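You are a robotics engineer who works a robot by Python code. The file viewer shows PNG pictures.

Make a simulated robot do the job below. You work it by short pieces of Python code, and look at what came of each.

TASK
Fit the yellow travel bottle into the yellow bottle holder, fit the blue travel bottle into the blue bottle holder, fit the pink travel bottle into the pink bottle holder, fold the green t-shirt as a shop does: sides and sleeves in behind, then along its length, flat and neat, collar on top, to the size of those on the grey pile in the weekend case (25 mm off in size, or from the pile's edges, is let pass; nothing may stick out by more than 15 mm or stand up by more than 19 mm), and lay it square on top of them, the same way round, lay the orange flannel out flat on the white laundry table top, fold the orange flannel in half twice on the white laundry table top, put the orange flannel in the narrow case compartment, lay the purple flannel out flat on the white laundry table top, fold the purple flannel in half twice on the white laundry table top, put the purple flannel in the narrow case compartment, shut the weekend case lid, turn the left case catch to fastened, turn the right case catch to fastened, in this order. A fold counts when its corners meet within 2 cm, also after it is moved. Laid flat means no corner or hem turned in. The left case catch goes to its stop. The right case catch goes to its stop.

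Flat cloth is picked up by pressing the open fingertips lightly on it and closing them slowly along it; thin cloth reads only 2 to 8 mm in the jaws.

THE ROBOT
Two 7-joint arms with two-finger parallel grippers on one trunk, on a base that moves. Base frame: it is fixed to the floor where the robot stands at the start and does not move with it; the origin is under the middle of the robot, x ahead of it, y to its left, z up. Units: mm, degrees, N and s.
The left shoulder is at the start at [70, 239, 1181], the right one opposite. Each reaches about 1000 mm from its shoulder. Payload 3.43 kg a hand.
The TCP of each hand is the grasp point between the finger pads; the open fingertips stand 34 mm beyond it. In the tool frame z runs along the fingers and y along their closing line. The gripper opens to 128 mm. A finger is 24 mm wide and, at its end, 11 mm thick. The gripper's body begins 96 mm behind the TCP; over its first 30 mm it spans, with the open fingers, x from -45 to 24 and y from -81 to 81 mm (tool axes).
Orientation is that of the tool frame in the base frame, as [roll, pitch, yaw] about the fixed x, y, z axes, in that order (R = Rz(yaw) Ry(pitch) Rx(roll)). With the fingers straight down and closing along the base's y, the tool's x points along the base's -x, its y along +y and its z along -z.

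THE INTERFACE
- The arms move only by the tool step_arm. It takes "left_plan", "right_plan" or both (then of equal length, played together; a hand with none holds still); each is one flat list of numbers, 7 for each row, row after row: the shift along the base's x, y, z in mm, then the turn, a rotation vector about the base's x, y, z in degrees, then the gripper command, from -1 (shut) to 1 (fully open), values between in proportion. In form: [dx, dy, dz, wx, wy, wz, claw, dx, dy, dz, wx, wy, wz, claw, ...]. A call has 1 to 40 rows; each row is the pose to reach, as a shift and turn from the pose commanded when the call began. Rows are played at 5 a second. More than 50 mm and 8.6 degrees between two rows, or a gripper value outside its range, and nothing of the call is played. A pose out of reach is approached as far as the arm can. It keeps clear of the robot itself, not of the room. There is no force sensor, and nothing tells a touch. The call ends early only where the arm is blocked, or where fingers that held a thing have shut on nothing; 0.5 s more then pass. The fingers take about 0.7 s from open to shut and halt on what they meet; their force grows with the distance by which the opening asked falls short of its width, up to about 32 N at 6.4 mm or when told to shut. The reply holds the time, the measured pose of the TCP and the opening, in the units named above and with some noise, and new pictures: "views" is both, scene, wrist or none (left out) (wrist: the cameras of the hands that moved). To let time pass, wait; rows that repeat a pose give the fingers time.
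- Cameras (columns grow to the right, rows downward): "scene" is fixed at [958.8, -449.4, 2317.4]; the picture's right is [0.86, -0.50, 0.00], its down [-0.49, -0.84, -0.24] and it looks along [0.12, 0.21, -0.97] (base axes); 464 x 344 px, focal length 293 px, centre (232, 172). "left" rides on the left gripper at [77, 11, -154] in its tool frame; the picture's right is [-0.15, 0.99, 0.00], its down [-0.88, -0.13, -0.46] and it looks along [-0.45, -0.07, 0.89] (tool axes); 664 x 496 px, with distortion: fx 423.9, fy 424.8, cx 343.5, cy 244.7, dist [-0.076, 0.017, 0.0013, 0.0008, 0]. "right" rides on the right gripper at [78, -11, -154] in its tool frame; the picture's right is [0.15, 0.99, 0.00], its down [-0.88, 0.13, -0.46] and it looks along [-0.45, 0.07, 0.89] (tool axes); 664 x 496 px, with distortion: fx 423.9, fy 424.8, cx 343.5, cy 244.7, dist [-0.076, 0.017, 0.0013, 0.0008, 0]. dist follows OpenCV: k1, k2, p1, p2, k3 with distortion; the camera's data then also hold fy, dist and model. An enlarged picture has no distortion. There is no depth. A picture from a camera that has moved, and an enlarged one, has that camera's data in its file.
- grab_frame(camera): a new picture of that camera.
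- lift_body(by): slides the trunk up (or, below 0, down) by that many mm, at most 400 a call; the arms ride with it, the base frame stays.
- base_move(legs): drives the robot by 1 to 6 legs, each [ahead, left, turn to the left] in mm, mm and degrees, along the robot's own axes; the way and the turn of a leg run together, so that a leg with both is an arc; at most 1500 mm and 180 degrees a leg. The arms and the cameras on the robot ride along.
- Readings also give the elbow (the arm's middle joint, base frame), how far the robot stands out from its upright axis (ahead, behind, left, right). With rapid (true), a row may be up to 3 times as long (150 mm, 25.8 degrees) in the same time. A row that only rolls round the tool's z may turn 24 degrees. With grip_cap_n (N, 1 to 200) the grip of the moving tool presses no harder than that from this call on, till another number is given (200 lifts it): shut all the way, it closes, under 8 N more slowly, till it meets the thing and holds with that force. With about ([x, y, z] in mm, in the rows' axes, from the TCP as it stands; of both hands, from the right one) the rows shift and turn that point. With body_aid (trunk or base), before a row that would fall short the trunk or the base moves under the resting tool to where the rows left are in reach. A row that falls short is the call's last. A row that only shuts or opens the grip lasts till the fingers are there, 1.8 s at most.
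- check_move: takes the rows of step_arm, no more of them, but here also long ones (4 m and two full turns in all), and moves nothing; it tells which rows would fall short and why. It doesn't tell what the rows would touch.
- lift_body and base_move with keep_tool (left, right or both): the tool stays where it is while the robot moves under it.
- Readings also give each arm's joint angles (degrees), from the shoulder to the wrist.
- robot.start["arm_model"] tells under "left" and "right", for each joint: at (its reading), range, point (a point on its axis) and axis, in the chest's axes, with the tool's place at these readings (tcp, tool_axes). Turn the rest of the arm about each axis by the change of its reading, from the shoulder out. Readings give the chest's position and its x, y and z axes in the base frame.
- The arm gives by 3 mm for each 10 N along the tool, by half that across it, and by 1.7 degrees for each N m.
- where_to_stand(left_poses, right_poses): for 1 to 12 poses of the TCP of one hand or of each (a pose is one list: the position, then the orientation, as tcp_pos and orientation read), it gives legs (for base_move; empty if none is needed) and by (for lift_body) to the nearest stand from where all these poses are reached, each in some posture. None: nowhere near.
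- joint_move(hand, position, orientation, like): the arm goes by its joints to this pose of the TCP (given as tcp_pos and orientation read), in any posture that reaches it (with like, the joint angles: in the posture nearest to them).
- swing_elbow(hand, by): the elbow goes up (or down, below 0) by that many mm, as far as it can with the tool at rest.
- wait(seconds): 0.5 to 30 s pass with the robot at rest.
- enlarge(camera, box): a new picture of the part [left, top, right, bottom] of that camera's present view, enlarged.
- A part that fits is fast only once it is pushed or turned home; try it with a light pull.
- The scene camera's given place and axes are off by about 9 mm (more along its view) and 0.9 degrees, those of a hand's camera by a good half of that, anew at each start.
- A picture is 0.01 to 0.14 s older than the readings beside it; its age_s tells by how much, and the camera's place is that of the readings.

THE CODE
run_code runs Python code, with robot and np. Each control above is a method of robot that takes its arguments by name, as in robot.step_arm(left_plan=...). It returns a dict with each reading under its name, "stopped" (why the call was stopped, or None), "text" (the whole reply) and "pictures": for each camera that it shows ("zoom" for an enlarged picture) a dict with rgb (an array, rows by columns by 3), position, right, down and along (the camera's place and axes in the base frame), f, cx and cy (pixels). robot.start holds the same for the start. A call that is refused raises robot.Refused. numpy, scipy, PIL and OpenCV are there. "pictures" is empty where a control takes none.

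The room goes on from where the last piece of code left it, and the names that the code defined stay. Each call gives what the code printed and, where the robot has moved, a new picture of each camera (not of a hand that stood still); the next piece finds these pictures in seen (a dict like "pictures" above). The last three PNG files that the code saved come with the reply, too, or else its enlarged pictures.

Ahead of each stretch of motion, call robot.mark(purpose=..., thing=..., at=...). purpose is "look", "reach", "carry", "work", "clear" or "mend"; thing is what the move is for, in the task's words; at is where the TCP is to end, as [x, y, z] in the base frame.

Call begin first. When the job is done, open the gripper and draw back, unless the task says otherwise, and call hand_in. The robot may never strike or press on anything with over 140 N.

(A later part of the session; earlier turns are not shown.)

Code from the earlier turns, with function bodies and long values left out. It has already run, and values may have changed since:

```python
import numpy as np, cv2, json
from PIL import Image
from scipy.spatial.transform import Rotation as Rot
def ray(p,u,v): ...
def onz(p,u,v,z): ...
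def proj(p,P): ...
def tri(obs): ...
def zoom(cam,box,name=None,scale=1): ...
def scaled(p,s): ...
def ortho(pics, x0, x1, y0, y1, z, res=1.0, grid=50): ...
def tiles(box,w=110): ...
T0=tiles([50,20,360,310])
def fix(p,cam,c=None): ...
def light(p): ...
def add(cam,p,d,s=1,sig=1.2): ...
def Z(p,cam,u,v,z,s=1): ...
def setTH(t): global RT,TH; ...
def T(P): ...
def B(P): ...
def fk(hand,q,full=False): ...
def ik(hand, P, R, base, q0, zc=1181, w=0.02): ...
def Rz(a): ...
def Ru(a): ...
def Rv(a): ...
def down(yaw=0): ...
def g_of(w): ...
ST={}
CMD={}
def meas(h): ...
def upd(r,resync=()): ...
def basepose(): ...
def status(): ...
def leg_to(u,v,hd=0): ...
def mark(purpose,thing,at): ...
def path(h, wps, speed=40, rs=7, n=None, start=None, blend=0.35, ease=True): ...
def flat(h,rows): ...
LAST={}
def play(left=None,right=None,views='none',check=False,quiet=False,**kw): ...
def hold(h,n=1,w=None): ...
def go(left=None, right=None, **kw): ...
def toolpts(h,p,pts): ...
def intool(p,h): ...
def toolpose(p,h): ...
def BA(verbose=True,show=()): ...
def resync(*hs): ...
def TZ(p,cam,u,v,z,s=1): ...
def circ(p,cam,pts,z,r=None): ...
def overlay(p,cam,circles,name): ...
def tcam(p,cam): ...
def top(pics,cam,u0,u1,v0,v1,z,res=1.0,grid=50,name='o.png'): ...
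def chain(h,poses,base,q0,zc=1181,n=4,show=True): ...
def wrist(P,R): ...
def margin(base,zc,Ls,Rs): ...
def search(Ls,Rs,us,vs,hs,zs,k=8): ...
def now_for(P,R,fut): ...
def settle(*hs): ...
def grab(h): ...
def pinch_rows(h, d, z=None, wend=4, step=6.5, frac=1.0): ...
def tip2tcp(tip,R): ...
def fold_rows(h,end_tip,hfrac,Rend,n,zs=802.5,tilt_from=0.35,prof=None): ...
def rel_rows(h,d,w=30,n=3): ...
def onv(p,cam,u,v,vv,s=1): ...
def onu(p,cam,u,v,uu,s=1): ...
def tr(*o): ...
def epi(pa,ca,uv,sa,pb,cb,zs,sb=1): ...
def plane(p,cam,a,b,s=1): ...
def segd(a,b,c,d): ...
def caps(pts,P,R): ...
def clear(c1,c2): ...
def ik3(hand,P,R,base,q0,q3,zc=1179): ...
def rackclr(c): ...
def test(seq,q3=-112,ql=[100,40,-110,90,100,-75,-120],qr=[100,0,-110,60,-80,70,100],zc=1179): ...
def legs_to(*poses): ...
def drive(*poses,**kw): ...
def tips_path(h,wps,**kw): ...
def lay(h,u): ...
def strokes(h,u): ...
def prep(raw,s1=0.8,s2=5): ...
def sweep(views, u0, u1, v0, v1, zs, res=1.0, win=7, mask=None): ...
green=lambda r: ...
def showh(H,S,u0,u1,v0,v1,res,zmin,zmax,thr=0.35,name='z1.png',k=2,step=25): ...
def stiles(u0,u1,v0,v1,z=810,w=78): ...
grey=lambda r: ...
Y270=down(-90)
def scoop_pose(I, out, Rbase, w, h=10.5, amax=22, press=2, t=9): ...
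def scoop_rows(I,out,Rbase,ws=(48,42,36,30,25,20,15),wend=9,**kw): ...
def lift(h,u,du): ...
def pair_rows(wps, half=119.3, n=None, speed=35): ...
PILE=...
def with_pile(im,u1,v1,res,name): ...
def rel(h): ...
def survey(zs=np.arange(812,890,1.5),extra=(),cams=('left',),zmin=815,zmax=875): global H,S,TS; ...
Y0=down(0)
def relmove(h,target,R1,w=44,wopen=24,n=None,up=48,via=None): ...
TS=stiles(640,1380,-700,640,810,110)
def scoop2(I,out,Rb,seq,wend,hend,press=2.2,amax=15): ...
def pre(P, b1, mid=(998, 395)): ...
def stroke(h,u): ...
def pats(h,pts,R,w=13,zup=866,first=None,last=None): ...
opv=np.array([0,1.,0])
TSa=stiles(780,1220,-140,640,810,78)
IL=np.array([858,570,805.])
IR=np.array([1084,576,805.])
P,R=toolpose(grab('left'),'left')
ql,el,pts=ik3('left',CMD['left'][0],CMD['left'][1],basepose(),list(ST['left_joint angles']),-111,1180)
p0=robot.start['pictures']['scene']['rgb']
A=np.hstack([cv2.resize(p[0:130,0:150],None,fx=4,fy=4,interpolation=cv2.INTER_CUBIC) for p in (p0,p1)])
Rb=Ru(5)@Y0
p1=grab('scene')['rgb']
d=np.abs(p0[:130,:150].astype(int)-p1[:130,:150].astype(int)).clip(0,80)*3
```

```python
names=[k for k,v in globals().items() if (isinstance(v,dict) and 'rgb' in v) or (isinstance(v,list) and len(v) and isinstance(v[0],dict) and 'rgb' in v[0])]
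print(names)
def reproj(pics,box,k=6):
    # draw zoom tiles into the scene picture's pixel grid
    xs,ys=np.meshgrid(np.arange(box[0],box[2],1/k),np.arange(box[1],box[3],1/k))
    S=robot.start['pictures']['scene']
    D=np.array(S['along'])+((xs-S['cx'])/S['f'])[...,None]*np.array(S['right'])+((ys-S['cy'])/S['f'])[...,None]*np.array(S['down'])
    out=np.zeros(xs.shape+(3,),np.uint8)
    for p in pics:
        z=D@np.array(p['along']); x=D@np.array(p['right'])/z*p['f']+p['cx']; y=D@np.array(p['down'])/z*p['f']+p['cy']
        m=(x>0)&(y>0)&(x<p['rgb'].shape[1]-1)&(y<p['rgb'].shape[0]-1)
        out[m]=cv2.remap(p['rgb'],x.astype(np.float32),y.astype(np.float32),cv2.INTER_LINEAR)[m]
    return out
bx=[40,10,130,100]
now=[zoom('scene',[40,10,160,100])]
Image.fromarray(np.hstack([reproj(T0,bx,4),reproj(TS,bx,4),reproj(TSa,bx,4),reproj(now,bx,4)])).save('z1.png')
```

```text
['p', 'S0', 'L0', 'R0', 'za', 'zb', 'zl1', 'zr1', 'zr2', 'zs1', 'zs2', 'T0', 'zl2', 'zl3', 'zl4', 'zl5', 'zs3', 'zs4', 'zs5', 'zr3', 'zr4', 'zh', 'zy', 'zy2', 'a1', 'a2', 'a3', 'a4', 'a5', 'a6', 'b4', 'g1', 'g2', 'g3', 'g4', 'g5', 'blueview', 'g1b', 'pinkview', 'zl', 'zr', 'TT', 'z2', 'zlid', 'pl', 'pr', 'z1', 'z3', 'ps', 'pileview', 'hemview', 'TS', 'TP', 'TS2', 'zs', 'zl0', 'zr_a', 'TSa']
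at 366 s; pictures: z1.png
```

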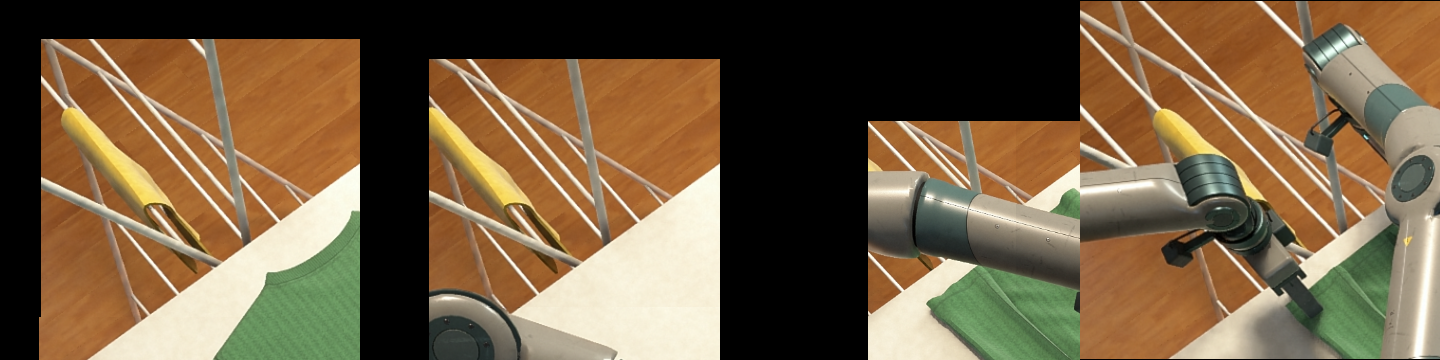

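```python
b=basepose()
def vat(pts,u=785):
    a,c=pts[3],pts[5]; s=(u-a[0])/(c[0]-a[0]); return np.round(a+(c-a)*s)
for q3 in (-114,-125,-135,-145):
    out=[]
    for w,am in ((36,4),(22,6),(7,6)):
        P,R=scoop_pose(IL,opv,Y0,w,h=5,amax=am)
        ql,el,pts=ik3('left',P,R,b,list(ST['left_joint angles']),q3,1180); out.append(vat(pts))
    print(q3,np.round(ql),np.round(pts[3]),out)
# the touching pose
ql,el,pts=ik3('left',np.array([858.8,590.4,838.2]),Ru(-3)@Y0,b,[92.4,9.3,-111.4,77.4,100.4,-70,7.6],-111.4,1180); print('touch',vat(pts),np.round(pts[3]))
print(np.round(robot.start['arm_model']['left']['point']))
```

```text
-114 [  93.    9. -114.   77.  105.  -67.    6.] [ 543.  616. 1192.] [array([ 785.,  609., 1099.]), array([ 785.,  611., 1098.]), array([ 785.,  605., 1099.])]
-125 [  99.    5. -125.   77.  116.  -59.    3.] [ 560.  603. 1231.] [array([ 785.,  606., 1110.]), array([ 785.,  608., 1109.]), array([ 785.,  602., 1110.])]
-135 [ 104.    1. -135.   77.  127.  -52.   -2.] [ 580.  584. 1264.] [array([ 785.,  601., 1121.]), array([ 785.,  603., 1120.]), array([ 785.,  597., 1122.])]
-145 [ 108.   -4. -145.   77.  141.  -46.  -10.] [ 604.  559. 1290.] [array([ 785.,  593., 1133.]), array([ 785.,  595., 1132.]), array([ 785.,  589., 1134.])]
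touch [ 785.  606. 1099.] [ 540.  618. 1185.]
[[ 66. 164.   0.]
 [ 66. 240.   0.]
 [142. 279.  96.]
 [342. 345. 313.]
 [439. 317. 362.]
 [635. 213. 417.]
 [635. 213. 362.]]
at 366 s; pictures: none, as the robot has not moved
```

```python
IL=np.array([848,569,805.])
P,R=scoop_pose(IL,opv,Y0,35,h=0.0,press=2.4)
mark('reach','green t-shirt',P)
rl=path('left',[(P+[0,0,10],R,35),(P,R,35)],speed=[10,6],n=5)
seqL=[(30,0.4),(25,0.9),(20,1.3),(14,1.4)]
rl+=[scoop_pose(IL,opv,Y0,w,h=h,press=2.4,amax=4)+(float(w),) for w,h in seqL]+[scoop_pose(IL,opv,Y0,6,h=1.1,press=2.4,amax=4)+(0.,)]*3
rr=hold('right',4)+scoop_rows(IR,opv,Y0,ws=(34,29,24,19,14),wend=6,h=5.2,press=2.2,amax=10)
for r_ in rl[3::2]: print(vat(ik3('left',r_[0],r_[1],b,list(ST['left_joint angles']),-114,1180)[2]))
go(left=rl,right=rr)
```

```text
[ 785.  593. 1100.]
[ 785.  593. 1097.]
[ 785.  597. 1097.]
[ 785.  597. 1097.]
[ 785.  597. 1097.]
left P [847.6 574.5 837.9] d [-0.4  0.1  1.6] dR [ 0.1 -0.2  0.1] w 4.4 q [  93.   11. -112.   82.  100.  -69.   11.] el [ 527.3  621.  1190. ]
right P [1083.8  585.1  837.1] d [-0.2  0.3  1.3] dR [ 0.2  0.1 -0. ] w 6.7 q [  89.   14. -113.   45.  -74.   83.  -93.] el [1034.4  298.  1162. ]
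t 368.3 base [507.   47.7  57.7] chest z 1180.5 stopped None
at 368 s; pictures: scene, right, left
```

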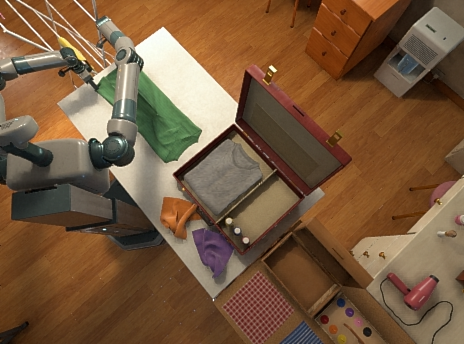

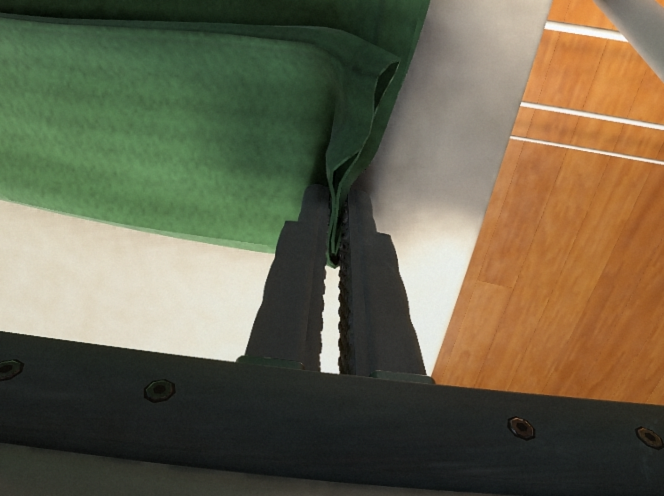

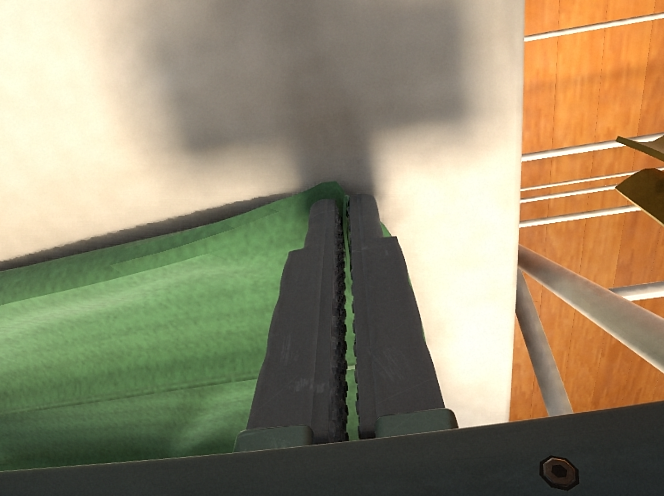

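```python
pl0=CMD['left'][0]; pr0=CMD['right'][0]
PL1=np.array([853,432,1040.]); PR1=np.array([1091,442,1040.])
rl=path('left',[(pl0+[0,-10,30],Y0,0),(pl0+[1,-52,122],Y0,0),(PL1,Y0,0)],speed=[16,26,28],n=13)
rr=path('right',[(pr0+[0,-12,30],CMD['right'][1],0),(pr0+[3,-55,122],Y0,0),(PR1,Y0,0)],speed=[16,26,28],n=13)
for r_ in rl[::3]:
    pts=ik3('left',r_[0],r_[1],b,list(ST['left_joint angles']),-112,1180)[2]; print(np.round(pts[3]),vat(pts,760))
mark('work','green t-shirt',PL1)
go(left=rl,right=rr)
mark('work','green t-shirt',PL1+[14,-315,0])
drive((521,-267.3,57.7))
```

```text
[ 532.  622. 1191.] [ 760.  597. 1108.]
[ 534.  618. 1230.] [ 760.  574. 1152.]
[ 536.  604. 1289.] [ 760.  549. 1216.]
[ 544.  579. 1343.] [ 760.  509. 1271.]
[ 555.  548. 1386.] [ 760.  468. 1310.]
left P [ 853.9  431.  1040. ] d [ 0.9 -1.   0. ] dR [-0.1 -0.   0.1] w 4.2 q [ 112.    5. -101.   99.  111.  -78.   32.] el [ 550.4  574.3 1337. ]
right P [1091.3  441.3 1040.2] d [ 0.3 -0.7  0.2] dR [-0.2 -0.1  0.1] w 6.5 q [ 113.   42. -110.   93.  -74.   85.  -75.] el [1141.2  105.2 1301. ]
t 371.8 base [507.   47.7  57.6] chest z 1179.1 stopped None
left settled [ 870.9  115.3 1040. ]
right settled [1107.2  126.2 1040.1]
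left P [ 870.7  113.8 1040.4] d [-0.1 -1.5  0.4] dR [ 0.1  0.  -0. ] w 4.2 q [ 112.    5. -101.   99.  111.  -78.   32.] el [ 567.2  258.4 1337. ]
right P [1107.6  124.3 1041.2] d [ 0.4 -1.9  1.1] dR [ 0.1 -0.  -0. ] w 6.5 q [ 113.   42. -110.   93.  -74.   85.  -75.] el [1159.  -210.8 1301. ]
t 374.5 base [ 526.7 -269.3   57.8] chest z 1179.2 stopped None
at 375 s; pictures: scene, right, left
```

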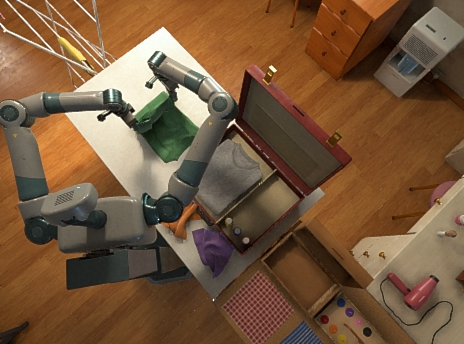

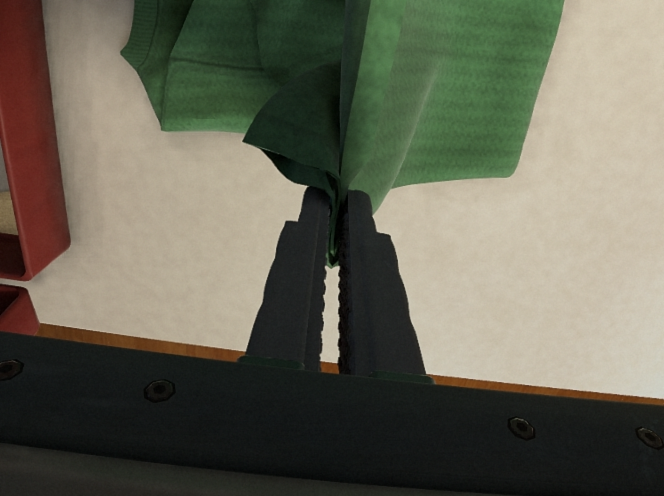

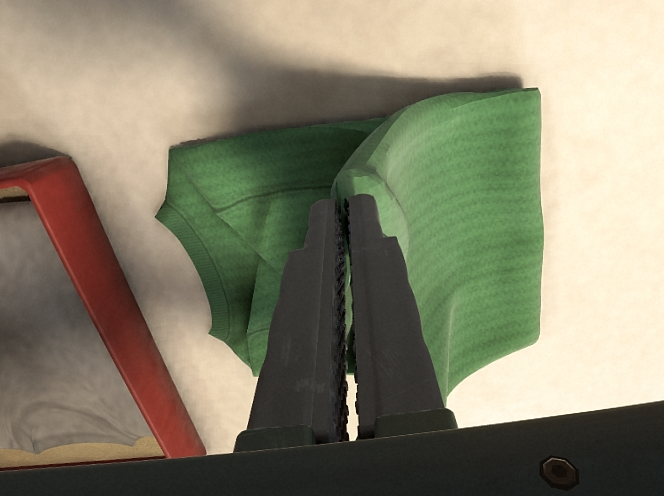

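```python
a,_=top([grab('left')],'left',800,1180,-120,360,808,0.6,grid=20,name=None)
b_,_=top([grab('right')],'right',800,1180,-120,360,808,0.6,grid=20,name=None)
Image.fromarray(a).save('z1.png'); Image.fromarray(b_).save('z2.png')
zoom('scene',[115,70,225,170],'z3.png',2)
```

```text
at 375 s; pictures: z1.png, z2.png, z3.png
```

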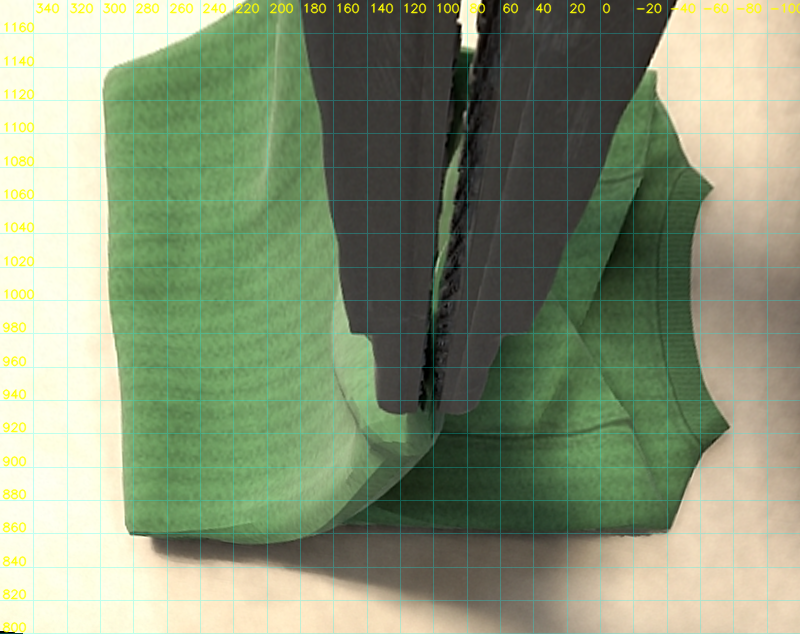

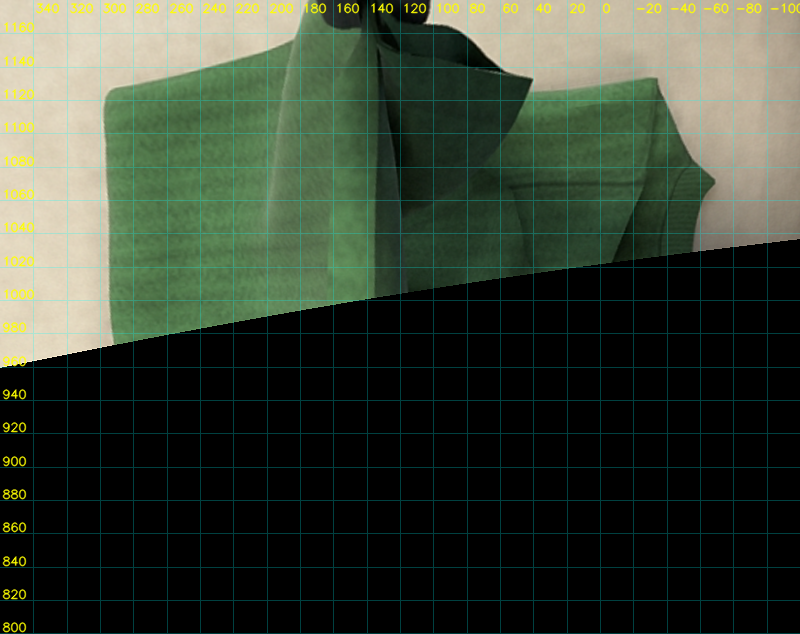

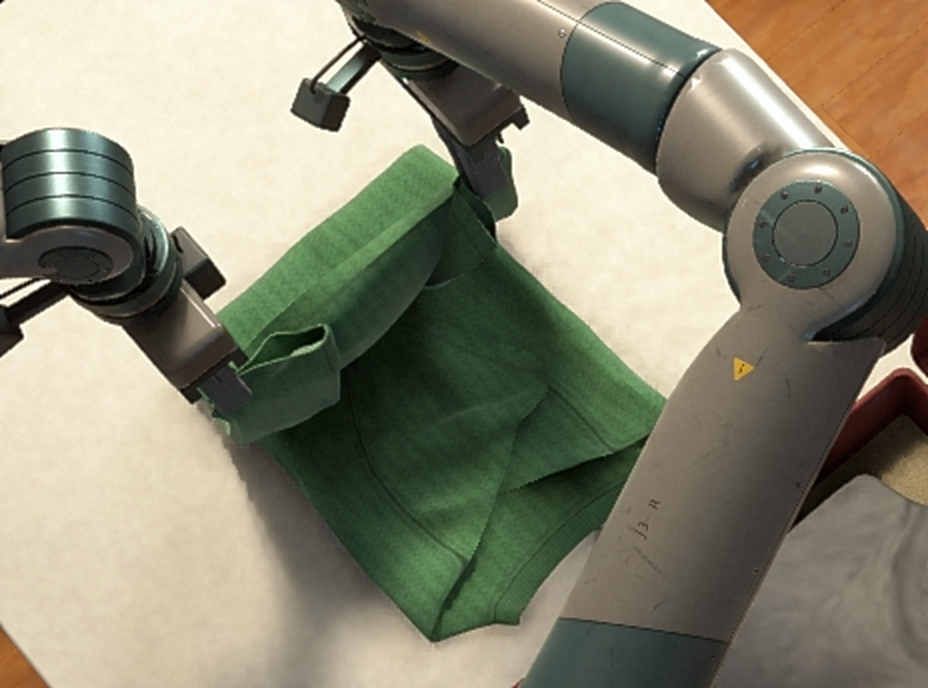

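```python
R20=Ru(22)@Y0; print(R20[:,2])
mark('work','green t-shirt',tip2tcp([876,-4,828],R20))
rl=tips_path('left',[([873,52,945],Ru(8)@Y0,0),([875,8,872],Ru(18)@Y0,0),([876,-4,828],R20,0)],speed=[24,24,16],n=14)
rr=tips_path('right',[([1110,62,945],Ru(8)@Y0,0),([1112,18,872],Ru(18)@Y0,0),([1113,6,827],R20,0)],speed=[24,24,16],n=14)
go(left=rl,right=rr)
TS2=stiles(780,1220,-140,340,810,78)
im,_=top(TS2,'scene',780,1220,-150,350,812,0.5,name='z3.png')
```

```text
[ 0.   0.4 -0.9]
left P [875.2 -17.4 859.7] d [-0.8 -0.6  0.2] dR [ 0.2 -0.1  0.1] w 4.2 q [  98.  -19. -111.  106.   82.  -86.   68.] el [ 714.7  156.9 1221. ]
right P [1112.7   -7.5  859. ] d [-0.3 -0.8  0.5] dR [ 0.   0.1 -0. ] w 6.3 q [  99.   71. -118.  123. -108.   52.  -65.] el [1190.9 -407.5 1189. ]
t 378.1 base [ 526.7 -269.3   57.9] chest z 1178.4 stopped None
at 378 s; pictures: scene, right, left, z3.png
```

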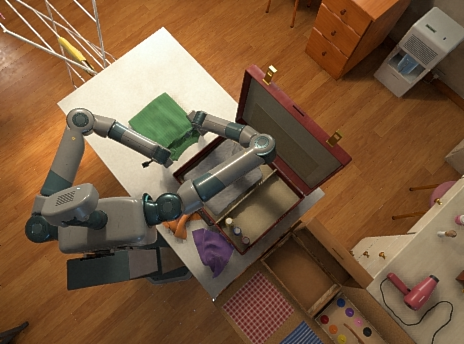

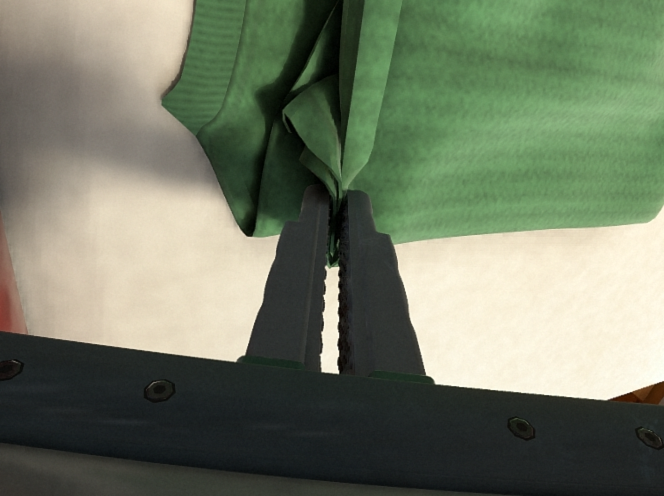

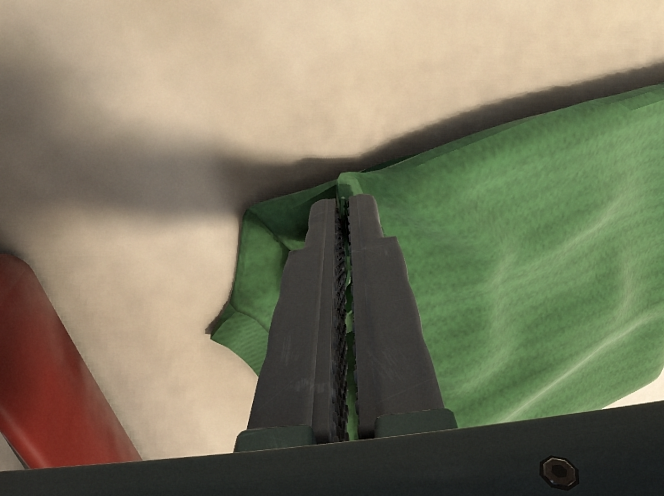

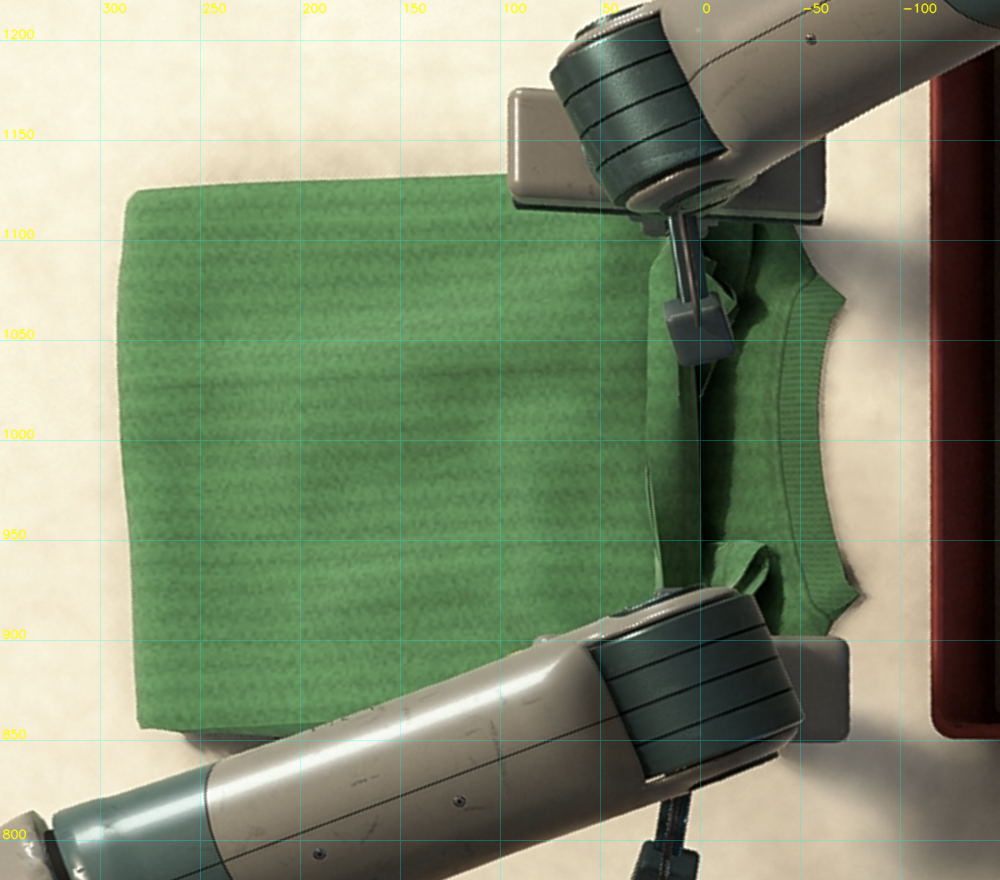

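```python
def relrows(u,v0):
    K=[(0,825,28,0),(-1,824,31,0),(-2,826,31,18),(-4,826,26,18),(-9,824,20,18),(-17,822,14,18),(-26,821,9,18),(-35,821,5,18),(-41,824,3,18),(-42,842,2,18),(-34,870,1,24),(-22,888,0,32),(-16,892,0,36)]
    return [(tip2tcp([u,v0+dv,z],Ru(a)@Y0),Ru(a)@Y0,float(w)) for dv,z,a,w in K]
mark('clear','green t-shirt',[876,-20,926])
go(left=relrows(876,-4),right=relrows(1113,6))
TS2=stiles(780,1220,-140,340,810,78)
im,_=top(TS2,'scene',780,1220,-150,350,812,0.5,name='z3.png')
zl=zoom('left',[170,60,520,440],'z1.png',1.3); zr=zoom('right',[180,0,520,255],'z2.png',1.3)
```

```text
left P [875.8 -21.1 926.3] d [-0.2 -1.1  0.3] dR [-0.  -0.1 -0. ] w 35.9 q [ 91.  -6. -93. 107.  90. -86.  55.] el [ 650.9  232.3 1186. ]
right P [1113.1  -11.2  927.1] d [ 0.1 -1.2  1.1] dR [-0.  -0.1 -0.1] w 36.3 q [ 108.   60. -116.  115.  -86.   77.  -69.] el [1192.1 -332.5 1240. ]
t 381.6 base [ 526.7 -269.3   57.9] chest z 1179.1 stopped None
at 382 s; pictures: scene, right, left, z3.png, z1.png, z2.png
```

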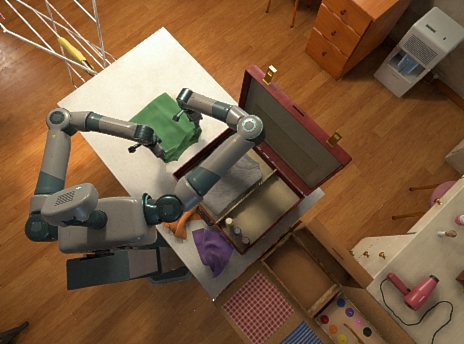

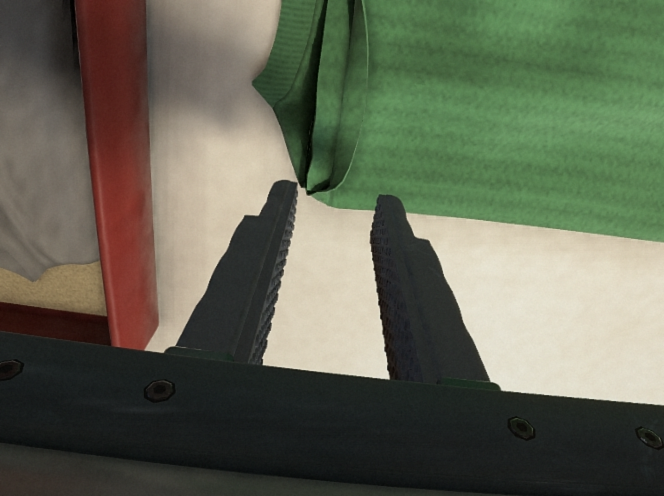

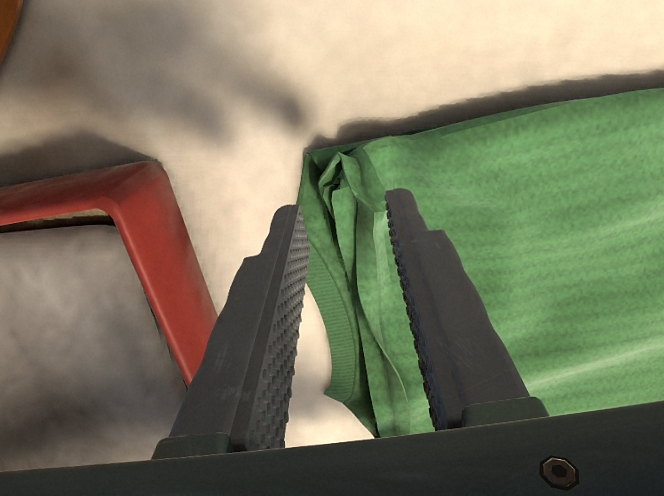

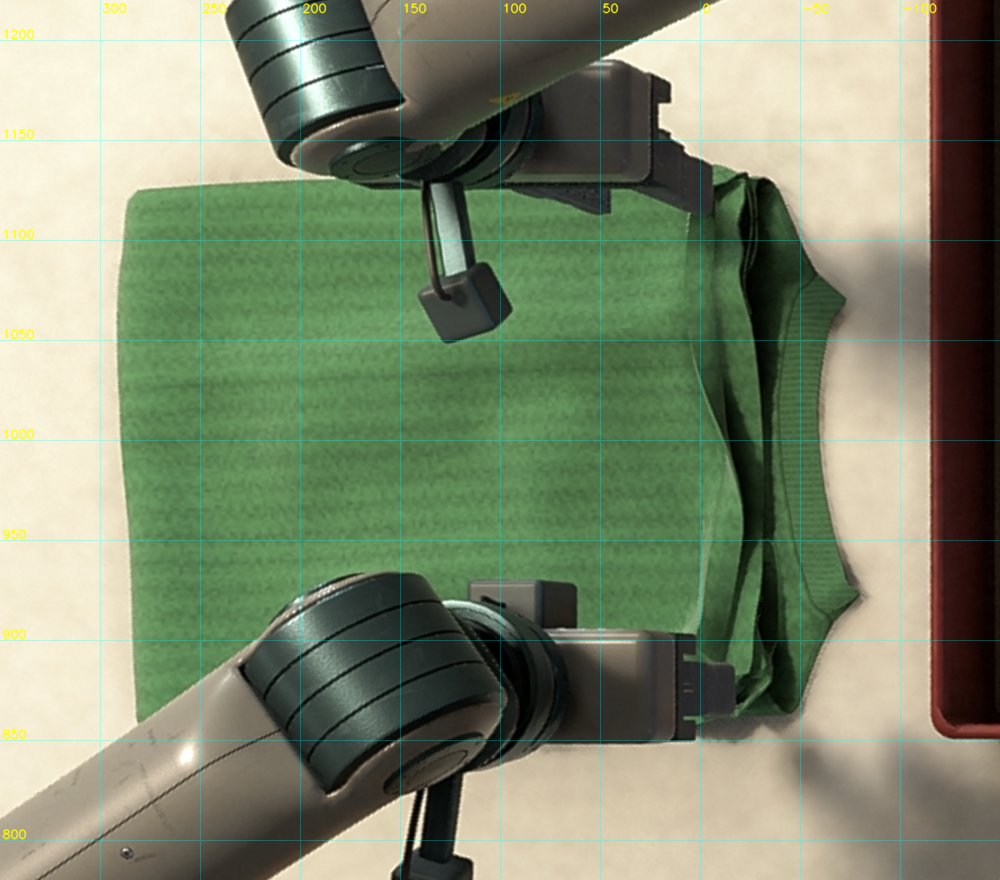

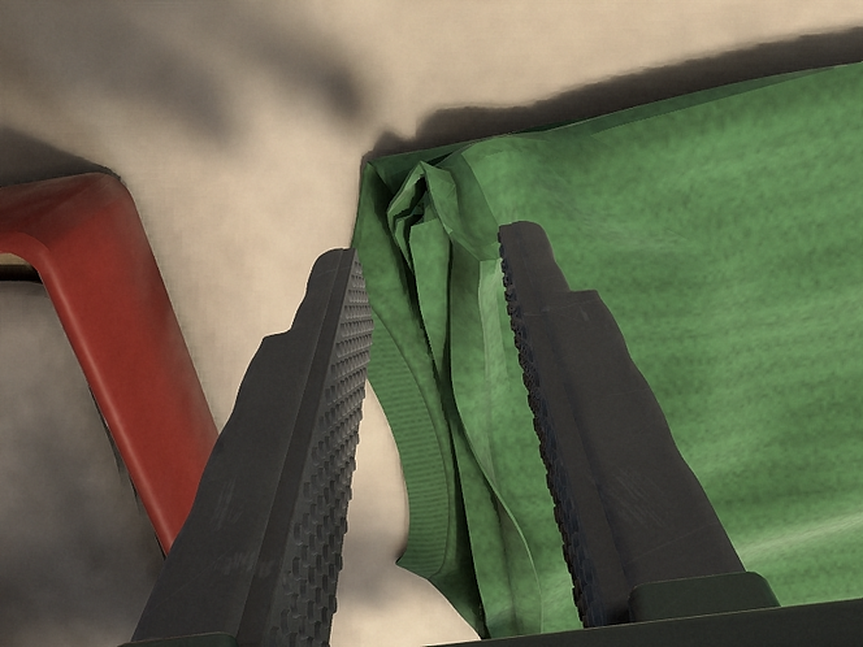

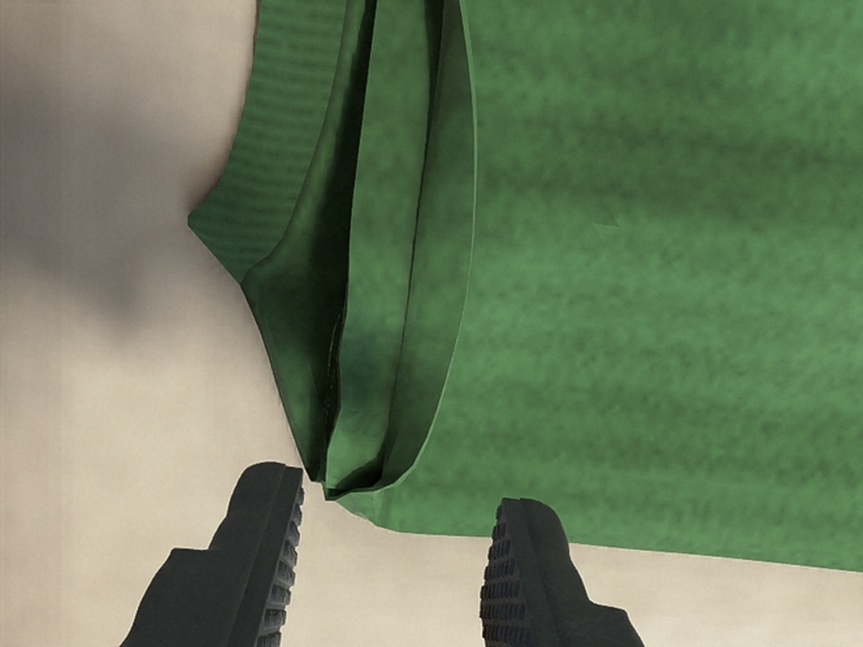

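```python
pl=grab('left'); pr=grab('right')
V=[[tcam(p,'scene') for p in TS2],[tcam(zl,'left'),tcam(pl,'left')],[tcam(zr,'right'),tcam(pr,'right')]]
H,S=sweep(V,840,1150,-90,300,np.arange(800,860,1.0),0.8,5,green)
showh(H,S,840,1150,-90,300,0.8,800,850,name='z1.png',k=2,step=20)
a,_=top([zl,pl],'left',820,960,-100,40,803,0.28,grid=10,name=None)
b_,_=top([zr,pr],'right',1030,1170,-100,40,803,0.28,grid=10,name=None)
Image.fromarray(np.hstack([a,b_])).save('z2.png')
```

```text
at 382 s; pictures: z1.png, z2.png
```

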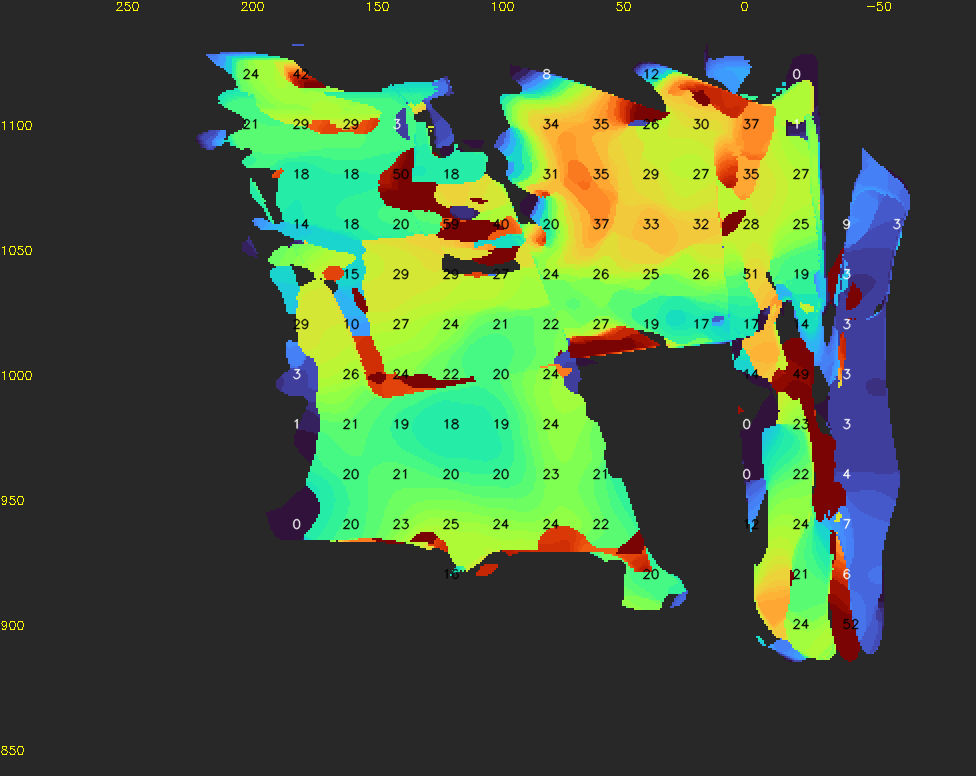

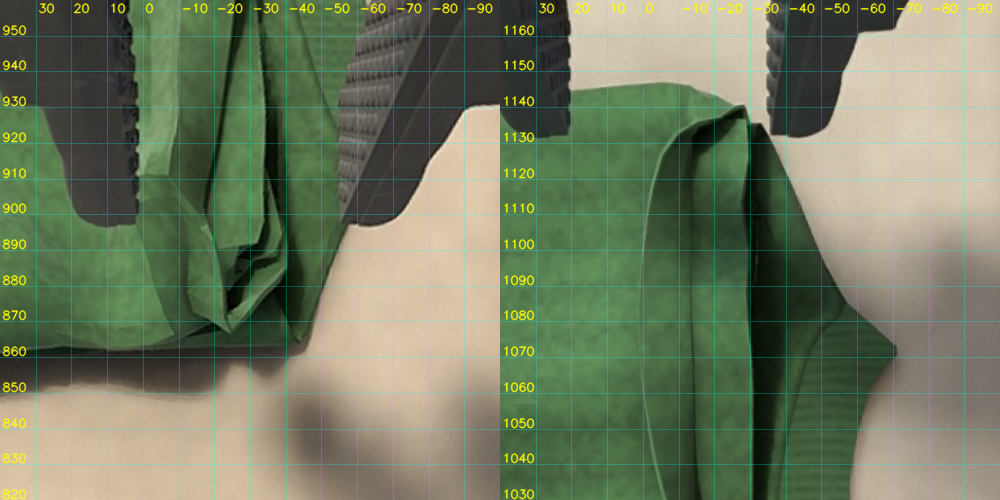

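```python
b=basepose(); b4=(480,-303,0)
omv=np.array([0,-1.,0]); IL=np.array([879,1,810.]); IR=np.array([1118,8,810.])
Lm,RLm=now_for([950,-183.5,1228],Y270,b4); Rm,RRm=now_for([950,-422.5,1228],Y270,b4); print(Lm,Rm)
seq=[(b,)+scoop_pose(IL,omv,Y0,9)+scoop_pose(IR,omv,Y0,9),(b,np.array([879,90,1100.]),Y0,np.array([1118,97,1100.]),Y0),(b,Lm,RLm,Rm,RRm),
     (b4,np.array([890,-183.5,1135.]),Y270,np.array([890,-422.5,1135.]),Y270),(b4,np.array([1030,-183.5,1020.]),Y270,np.array([1030,-422.5,1020.]),Y270),
     (b4,np.array([1166,-183.5,880.]),Rv(15)@Y270,np.array([1166,-422.5,880.]),Rv(15)@Y270)]
test(seq,q3=-105,ql=list(ST['left_joint angles']),qr=list(ST['right_joint angles']))
PL,RL=scoop_pose(IL,omv,Y0,57,h=10.3,press=2.2); PR,RR=scoop_pose(IR,omv,Y0,55,h=10.3,press=2.2)
mark('reach','green t-shirt',PL)
rl=path('left',[(PL+[0,0,42],RL,57),(PL,RL,57)],speed=[24,13],n=8)
rr=path('right',[(PR+[0,0,42],RR,55),(PR,RR,55)],speed=[24,13],n=8)
go(left=rl,right=rr)
```

```text
[ 675.3  192.3 1228. ] [ 877.8   65.3 1228. ]
   [  84.  -17. -105.  103.   71.  -98.   64.] 0 [ 702.  175. 1129.] | [  89.   72. -110.  121. -110.   52.  -67.] 0 [1190. -409. 1166.] clr 84 rack 457
   [ 123.    1. -105.   95.  122.  -75.   27.] 0 [ 573.  217. 1404.] | [ 118.   45. -110.   93.  -70.   90.  -78.] 0 [1159. -238. 1325.] clr 84 rack 419
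   [ 136.   31. -105.  109.  130.  -88.  -18.] 0 [ 342.  250. 1452.] | [ 140.   30. -110.  109.  -47.   85.  -21.] 0 [1061. -219. 1469.] clr 84 rack 415
   [ 132.   33. -105.  127.  124.  -78.   -5.] 0 [ 836.  146. 1423.] | [ 136.   32. -110.  127.  -55.   74.   -7.] 0 [ 822. -746. 1443.] clr 84 rack 484
   [ 110.   31. -105.  110.  105.  -80.  -15.] 0 [ 914.  131. 1304.] | [ 114.   30. -110.  110.  -73.   77.  -16.] 0 [ 908. -730. 1325.] clr 84 rack 499
   [  91.   16. -105.   62.  108.  -88.  -46.] 0 [ 971.   26. 1177.] | [  93.   16. -110.   62.  -68.   85.  -47.] 0 [ 972. -628. 1191.] clr 84 rack 604
left P [878.3 -32.8 839.7] d [-0.7 -0.3  2.8] dR [-0.2 -0.   0.1] w 57.8 q [  87.  -12. -104.  105.   79.  -86.   61.] el [ 683.4  198.1 1148. ]
right P [1117.5  -25.1  839.5] d [-0.5 -0.5  2.6] dR [ 0.1 -0.1 -0. ] w 53.2 q [  99.   66. -119.  119. -101.   61.  -68.] el [1195.5 -370.7 1195. ]
t 383.6 base [ 526.7 -269.3   57.9] chest z 1179.3 stopped None
at 384 s; pictures: scene, right, left
```

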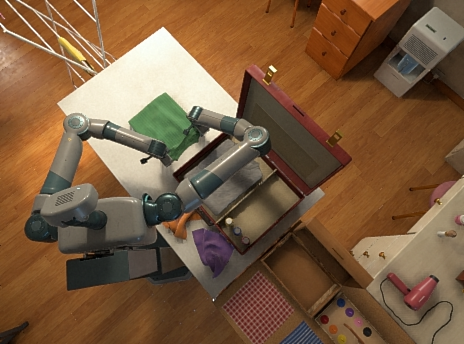

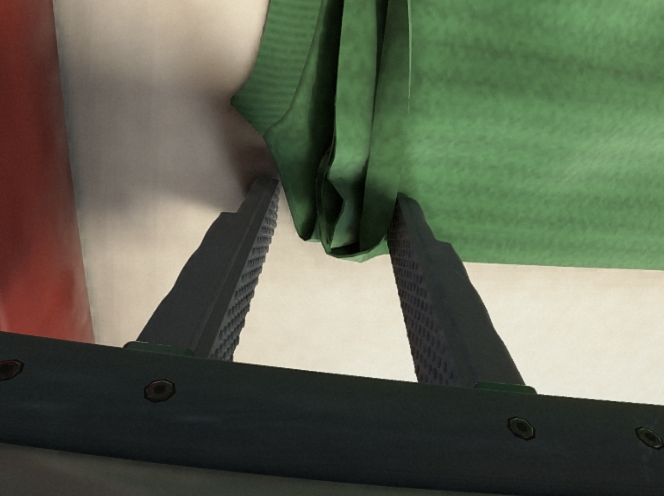

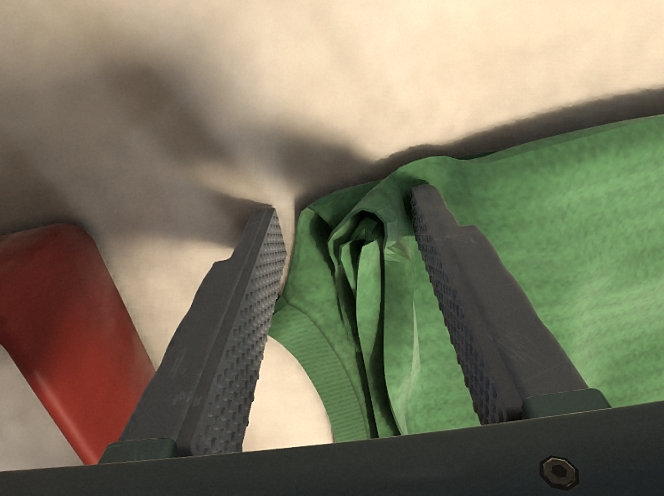

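```python
ws=(50,44,38,32,26,20,15)
go(left=scoop_rows(IL,omv,Y0,ws=ws,wend=10,h=10.8,press=2.2),right=scoop_rows(IR,omv,Y0,ws=ws,wend=10,h=10.8,press=2.2))
zl=zoom('left',[230,130,470,400],'z1.png',1.1); zr=zoom('right',[220,40,460,300],'z2.png',1.1)
```

```text
left P [878.2 -17.9 840.2] d [-0.8 -1.5  2.7] dR [ 0.5 -0.2  0.1] w 8.6 q [  90.  -18. -109.  104.   76.  -92.   67.] el [ 710.2  165.9 1170. ]
right P [1117.8  -10.6  840.1] d [-0.2 -1.2  2.6] dR [0.1 0.2 0.2] w 7.4 q [  96.   71. -117.  121. -110.   50.  -66.] el [1190.9 -407.5 1180. ]
t 389.1 base [ 526.7 -269.3   57.9] chest z 1178.9 stopped None
at 390 s; pictures: scene, right, left, z1.png, z2.png
```

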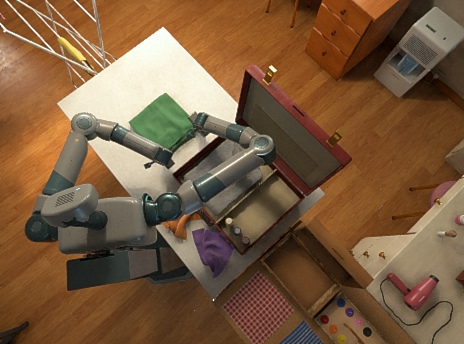

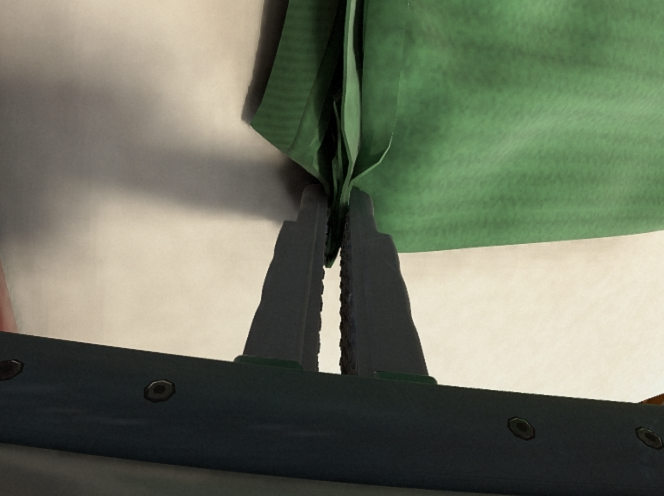

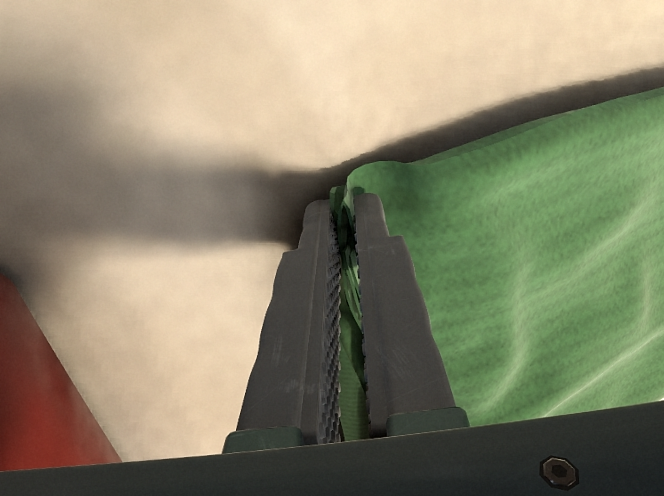

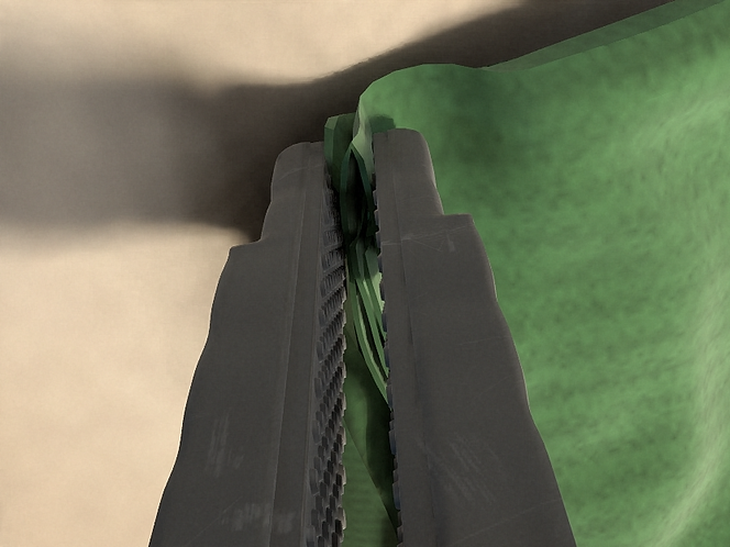

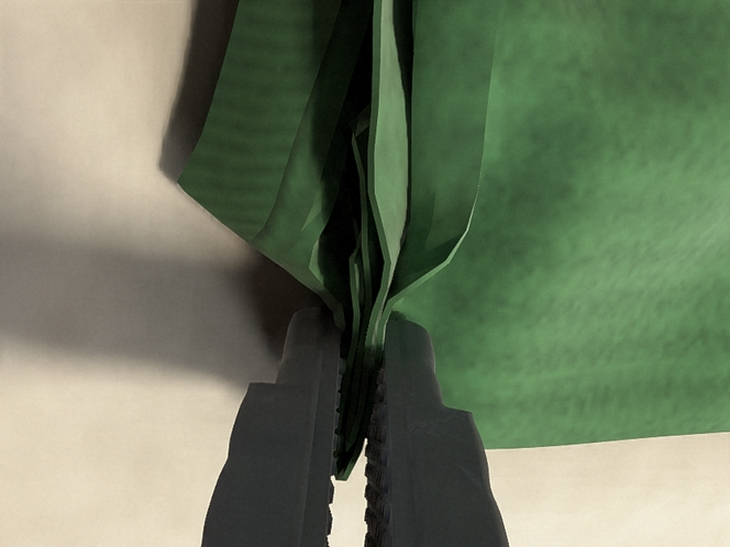

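```python
mid=(Lm+Rm)/2-[0,0,34]; print(mid)
rl,rr=pair_rows([([998,22,875],-178.3,8*np.sign(np.degrees(np.arcsin((Rz(178.3)@CMD['left'][1][:,2])[1]))*-1)),([995,92,1030],-178.3,0),([965,135,1145],-183,0),(mid,-212.1,0)],half=120.7,speed=[22,30,30,30])
print(len(rl),rl[0][0]-CMD['left'][0],rr[0][0]-CMD['right'][0],np.degrees(Rot.from_matrix(rl[0][1]@CMD['left'][1].T).as_rotvec()),np.degrees(Rot.from_matrix(rl[-1][1]@RLm.T).as_rotvec()))
mark('carry','green t-shirt',Lm)
go(left=rl,right=rr)
zoom('scene',[70,80,190,170],'z1.png',2)
```

```text
[ 776.6  128.8 1194. ]
23 [-0.8  1.5  4. ] [1.5 1.6 4. ] [-1.1 -0.   1.7] [0. 0. 0.]
left P [ 673.8  193.  1227.9] d [-0.5  0.  -0.1] dR [-0.   0.1 -0. ] w 7.8 q [ 120.   32.  -82.  109.  123. -103.   -8.] el [ 364.9  297.5 1375. ]
right P [ 879.5   63.9 1228.8] d [ 0.7 -0.7  0.8] dR [-0.   0.   0.2] w 7.2 q [ 138.   31. -106.  109.  -49.   88.  -19.] el [1071.6 -216.6 1457. ]
t 396.0 base [ 526.7 -269.3   57.9] chest z 1179.5 stopped None
at 396 s; pictures: scene, right, left, z1.png
```

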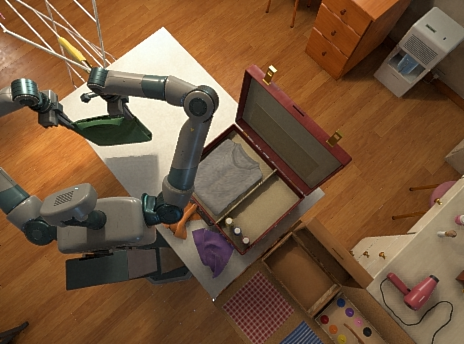

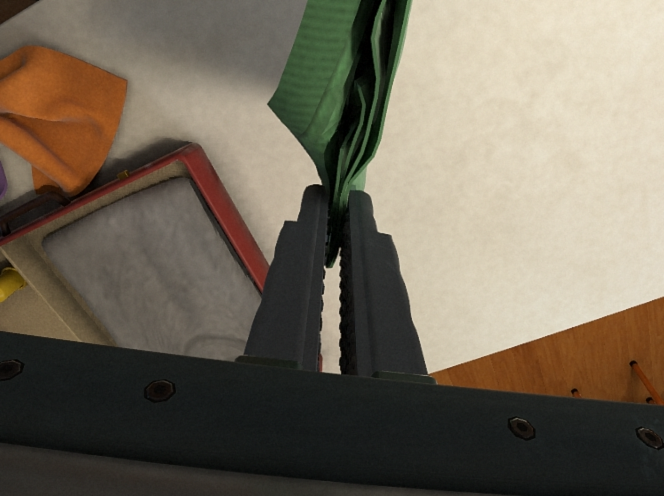

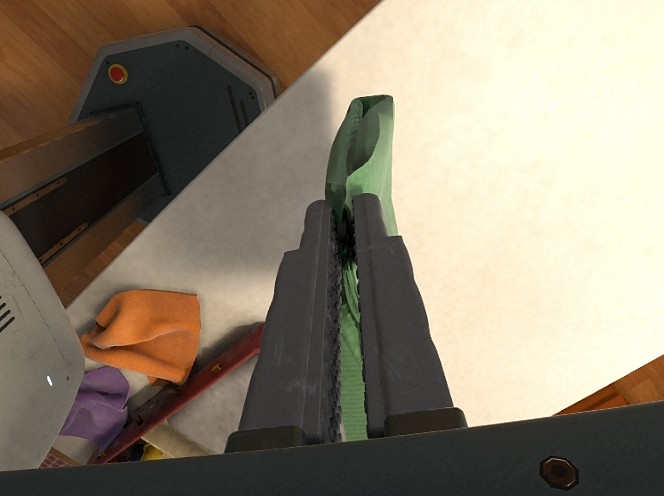

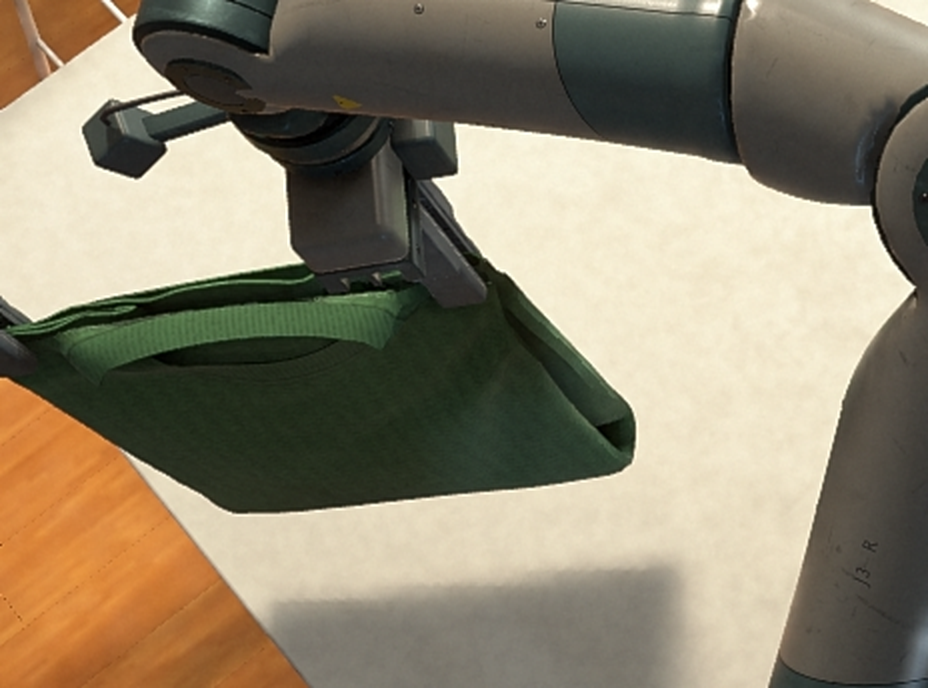

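```python
mark('carry','green t-shirt',[950,-183,1228])
drive(b4)
zl=zoom('left',[250,40,470,260],'z1.png',1.2)
zs=zoom('scene',[150,120,280,240],'z2.png',2)
print(PILE)
```

```text
left settled [ 952.1 -181.4 1227.9]
right settled [ 952.7 -423.5 1228.4]
left P [ 952.6 -180.4 1227.7] d [ 0.5  1.  -0.2] dR [-0.1 -0.   0. ] w 7.4 q [ 120.   32.  -82.  109.  123. -103.   -8.] el [ 876.5  136.2 1375. ]
right P [ 952.8 -423.1 1228.5] d [0.1 0.4 0.1] dR [-0.1  0.   0. ] w 7.0 q [ 138.   31. -106.  109.  -49.   88.  -19.] el [ 817.5 -736.  1457. ]
t 399.5 base [ 481.7 -301.2    0.3] chest z 1179.5 stopped None
[[ 885. -166.]
 [1205. -163.]
 [1215. -213.]
 [1238. -231.]
 [1224. -300.]
 [1239. -376.]
 [1222. -395.]
 [1203. -441.]
 [ 885. -437.]
 [ 879. -300.]]
at 400 s; pictures: scene, right, left, z1.png, z2.png
```

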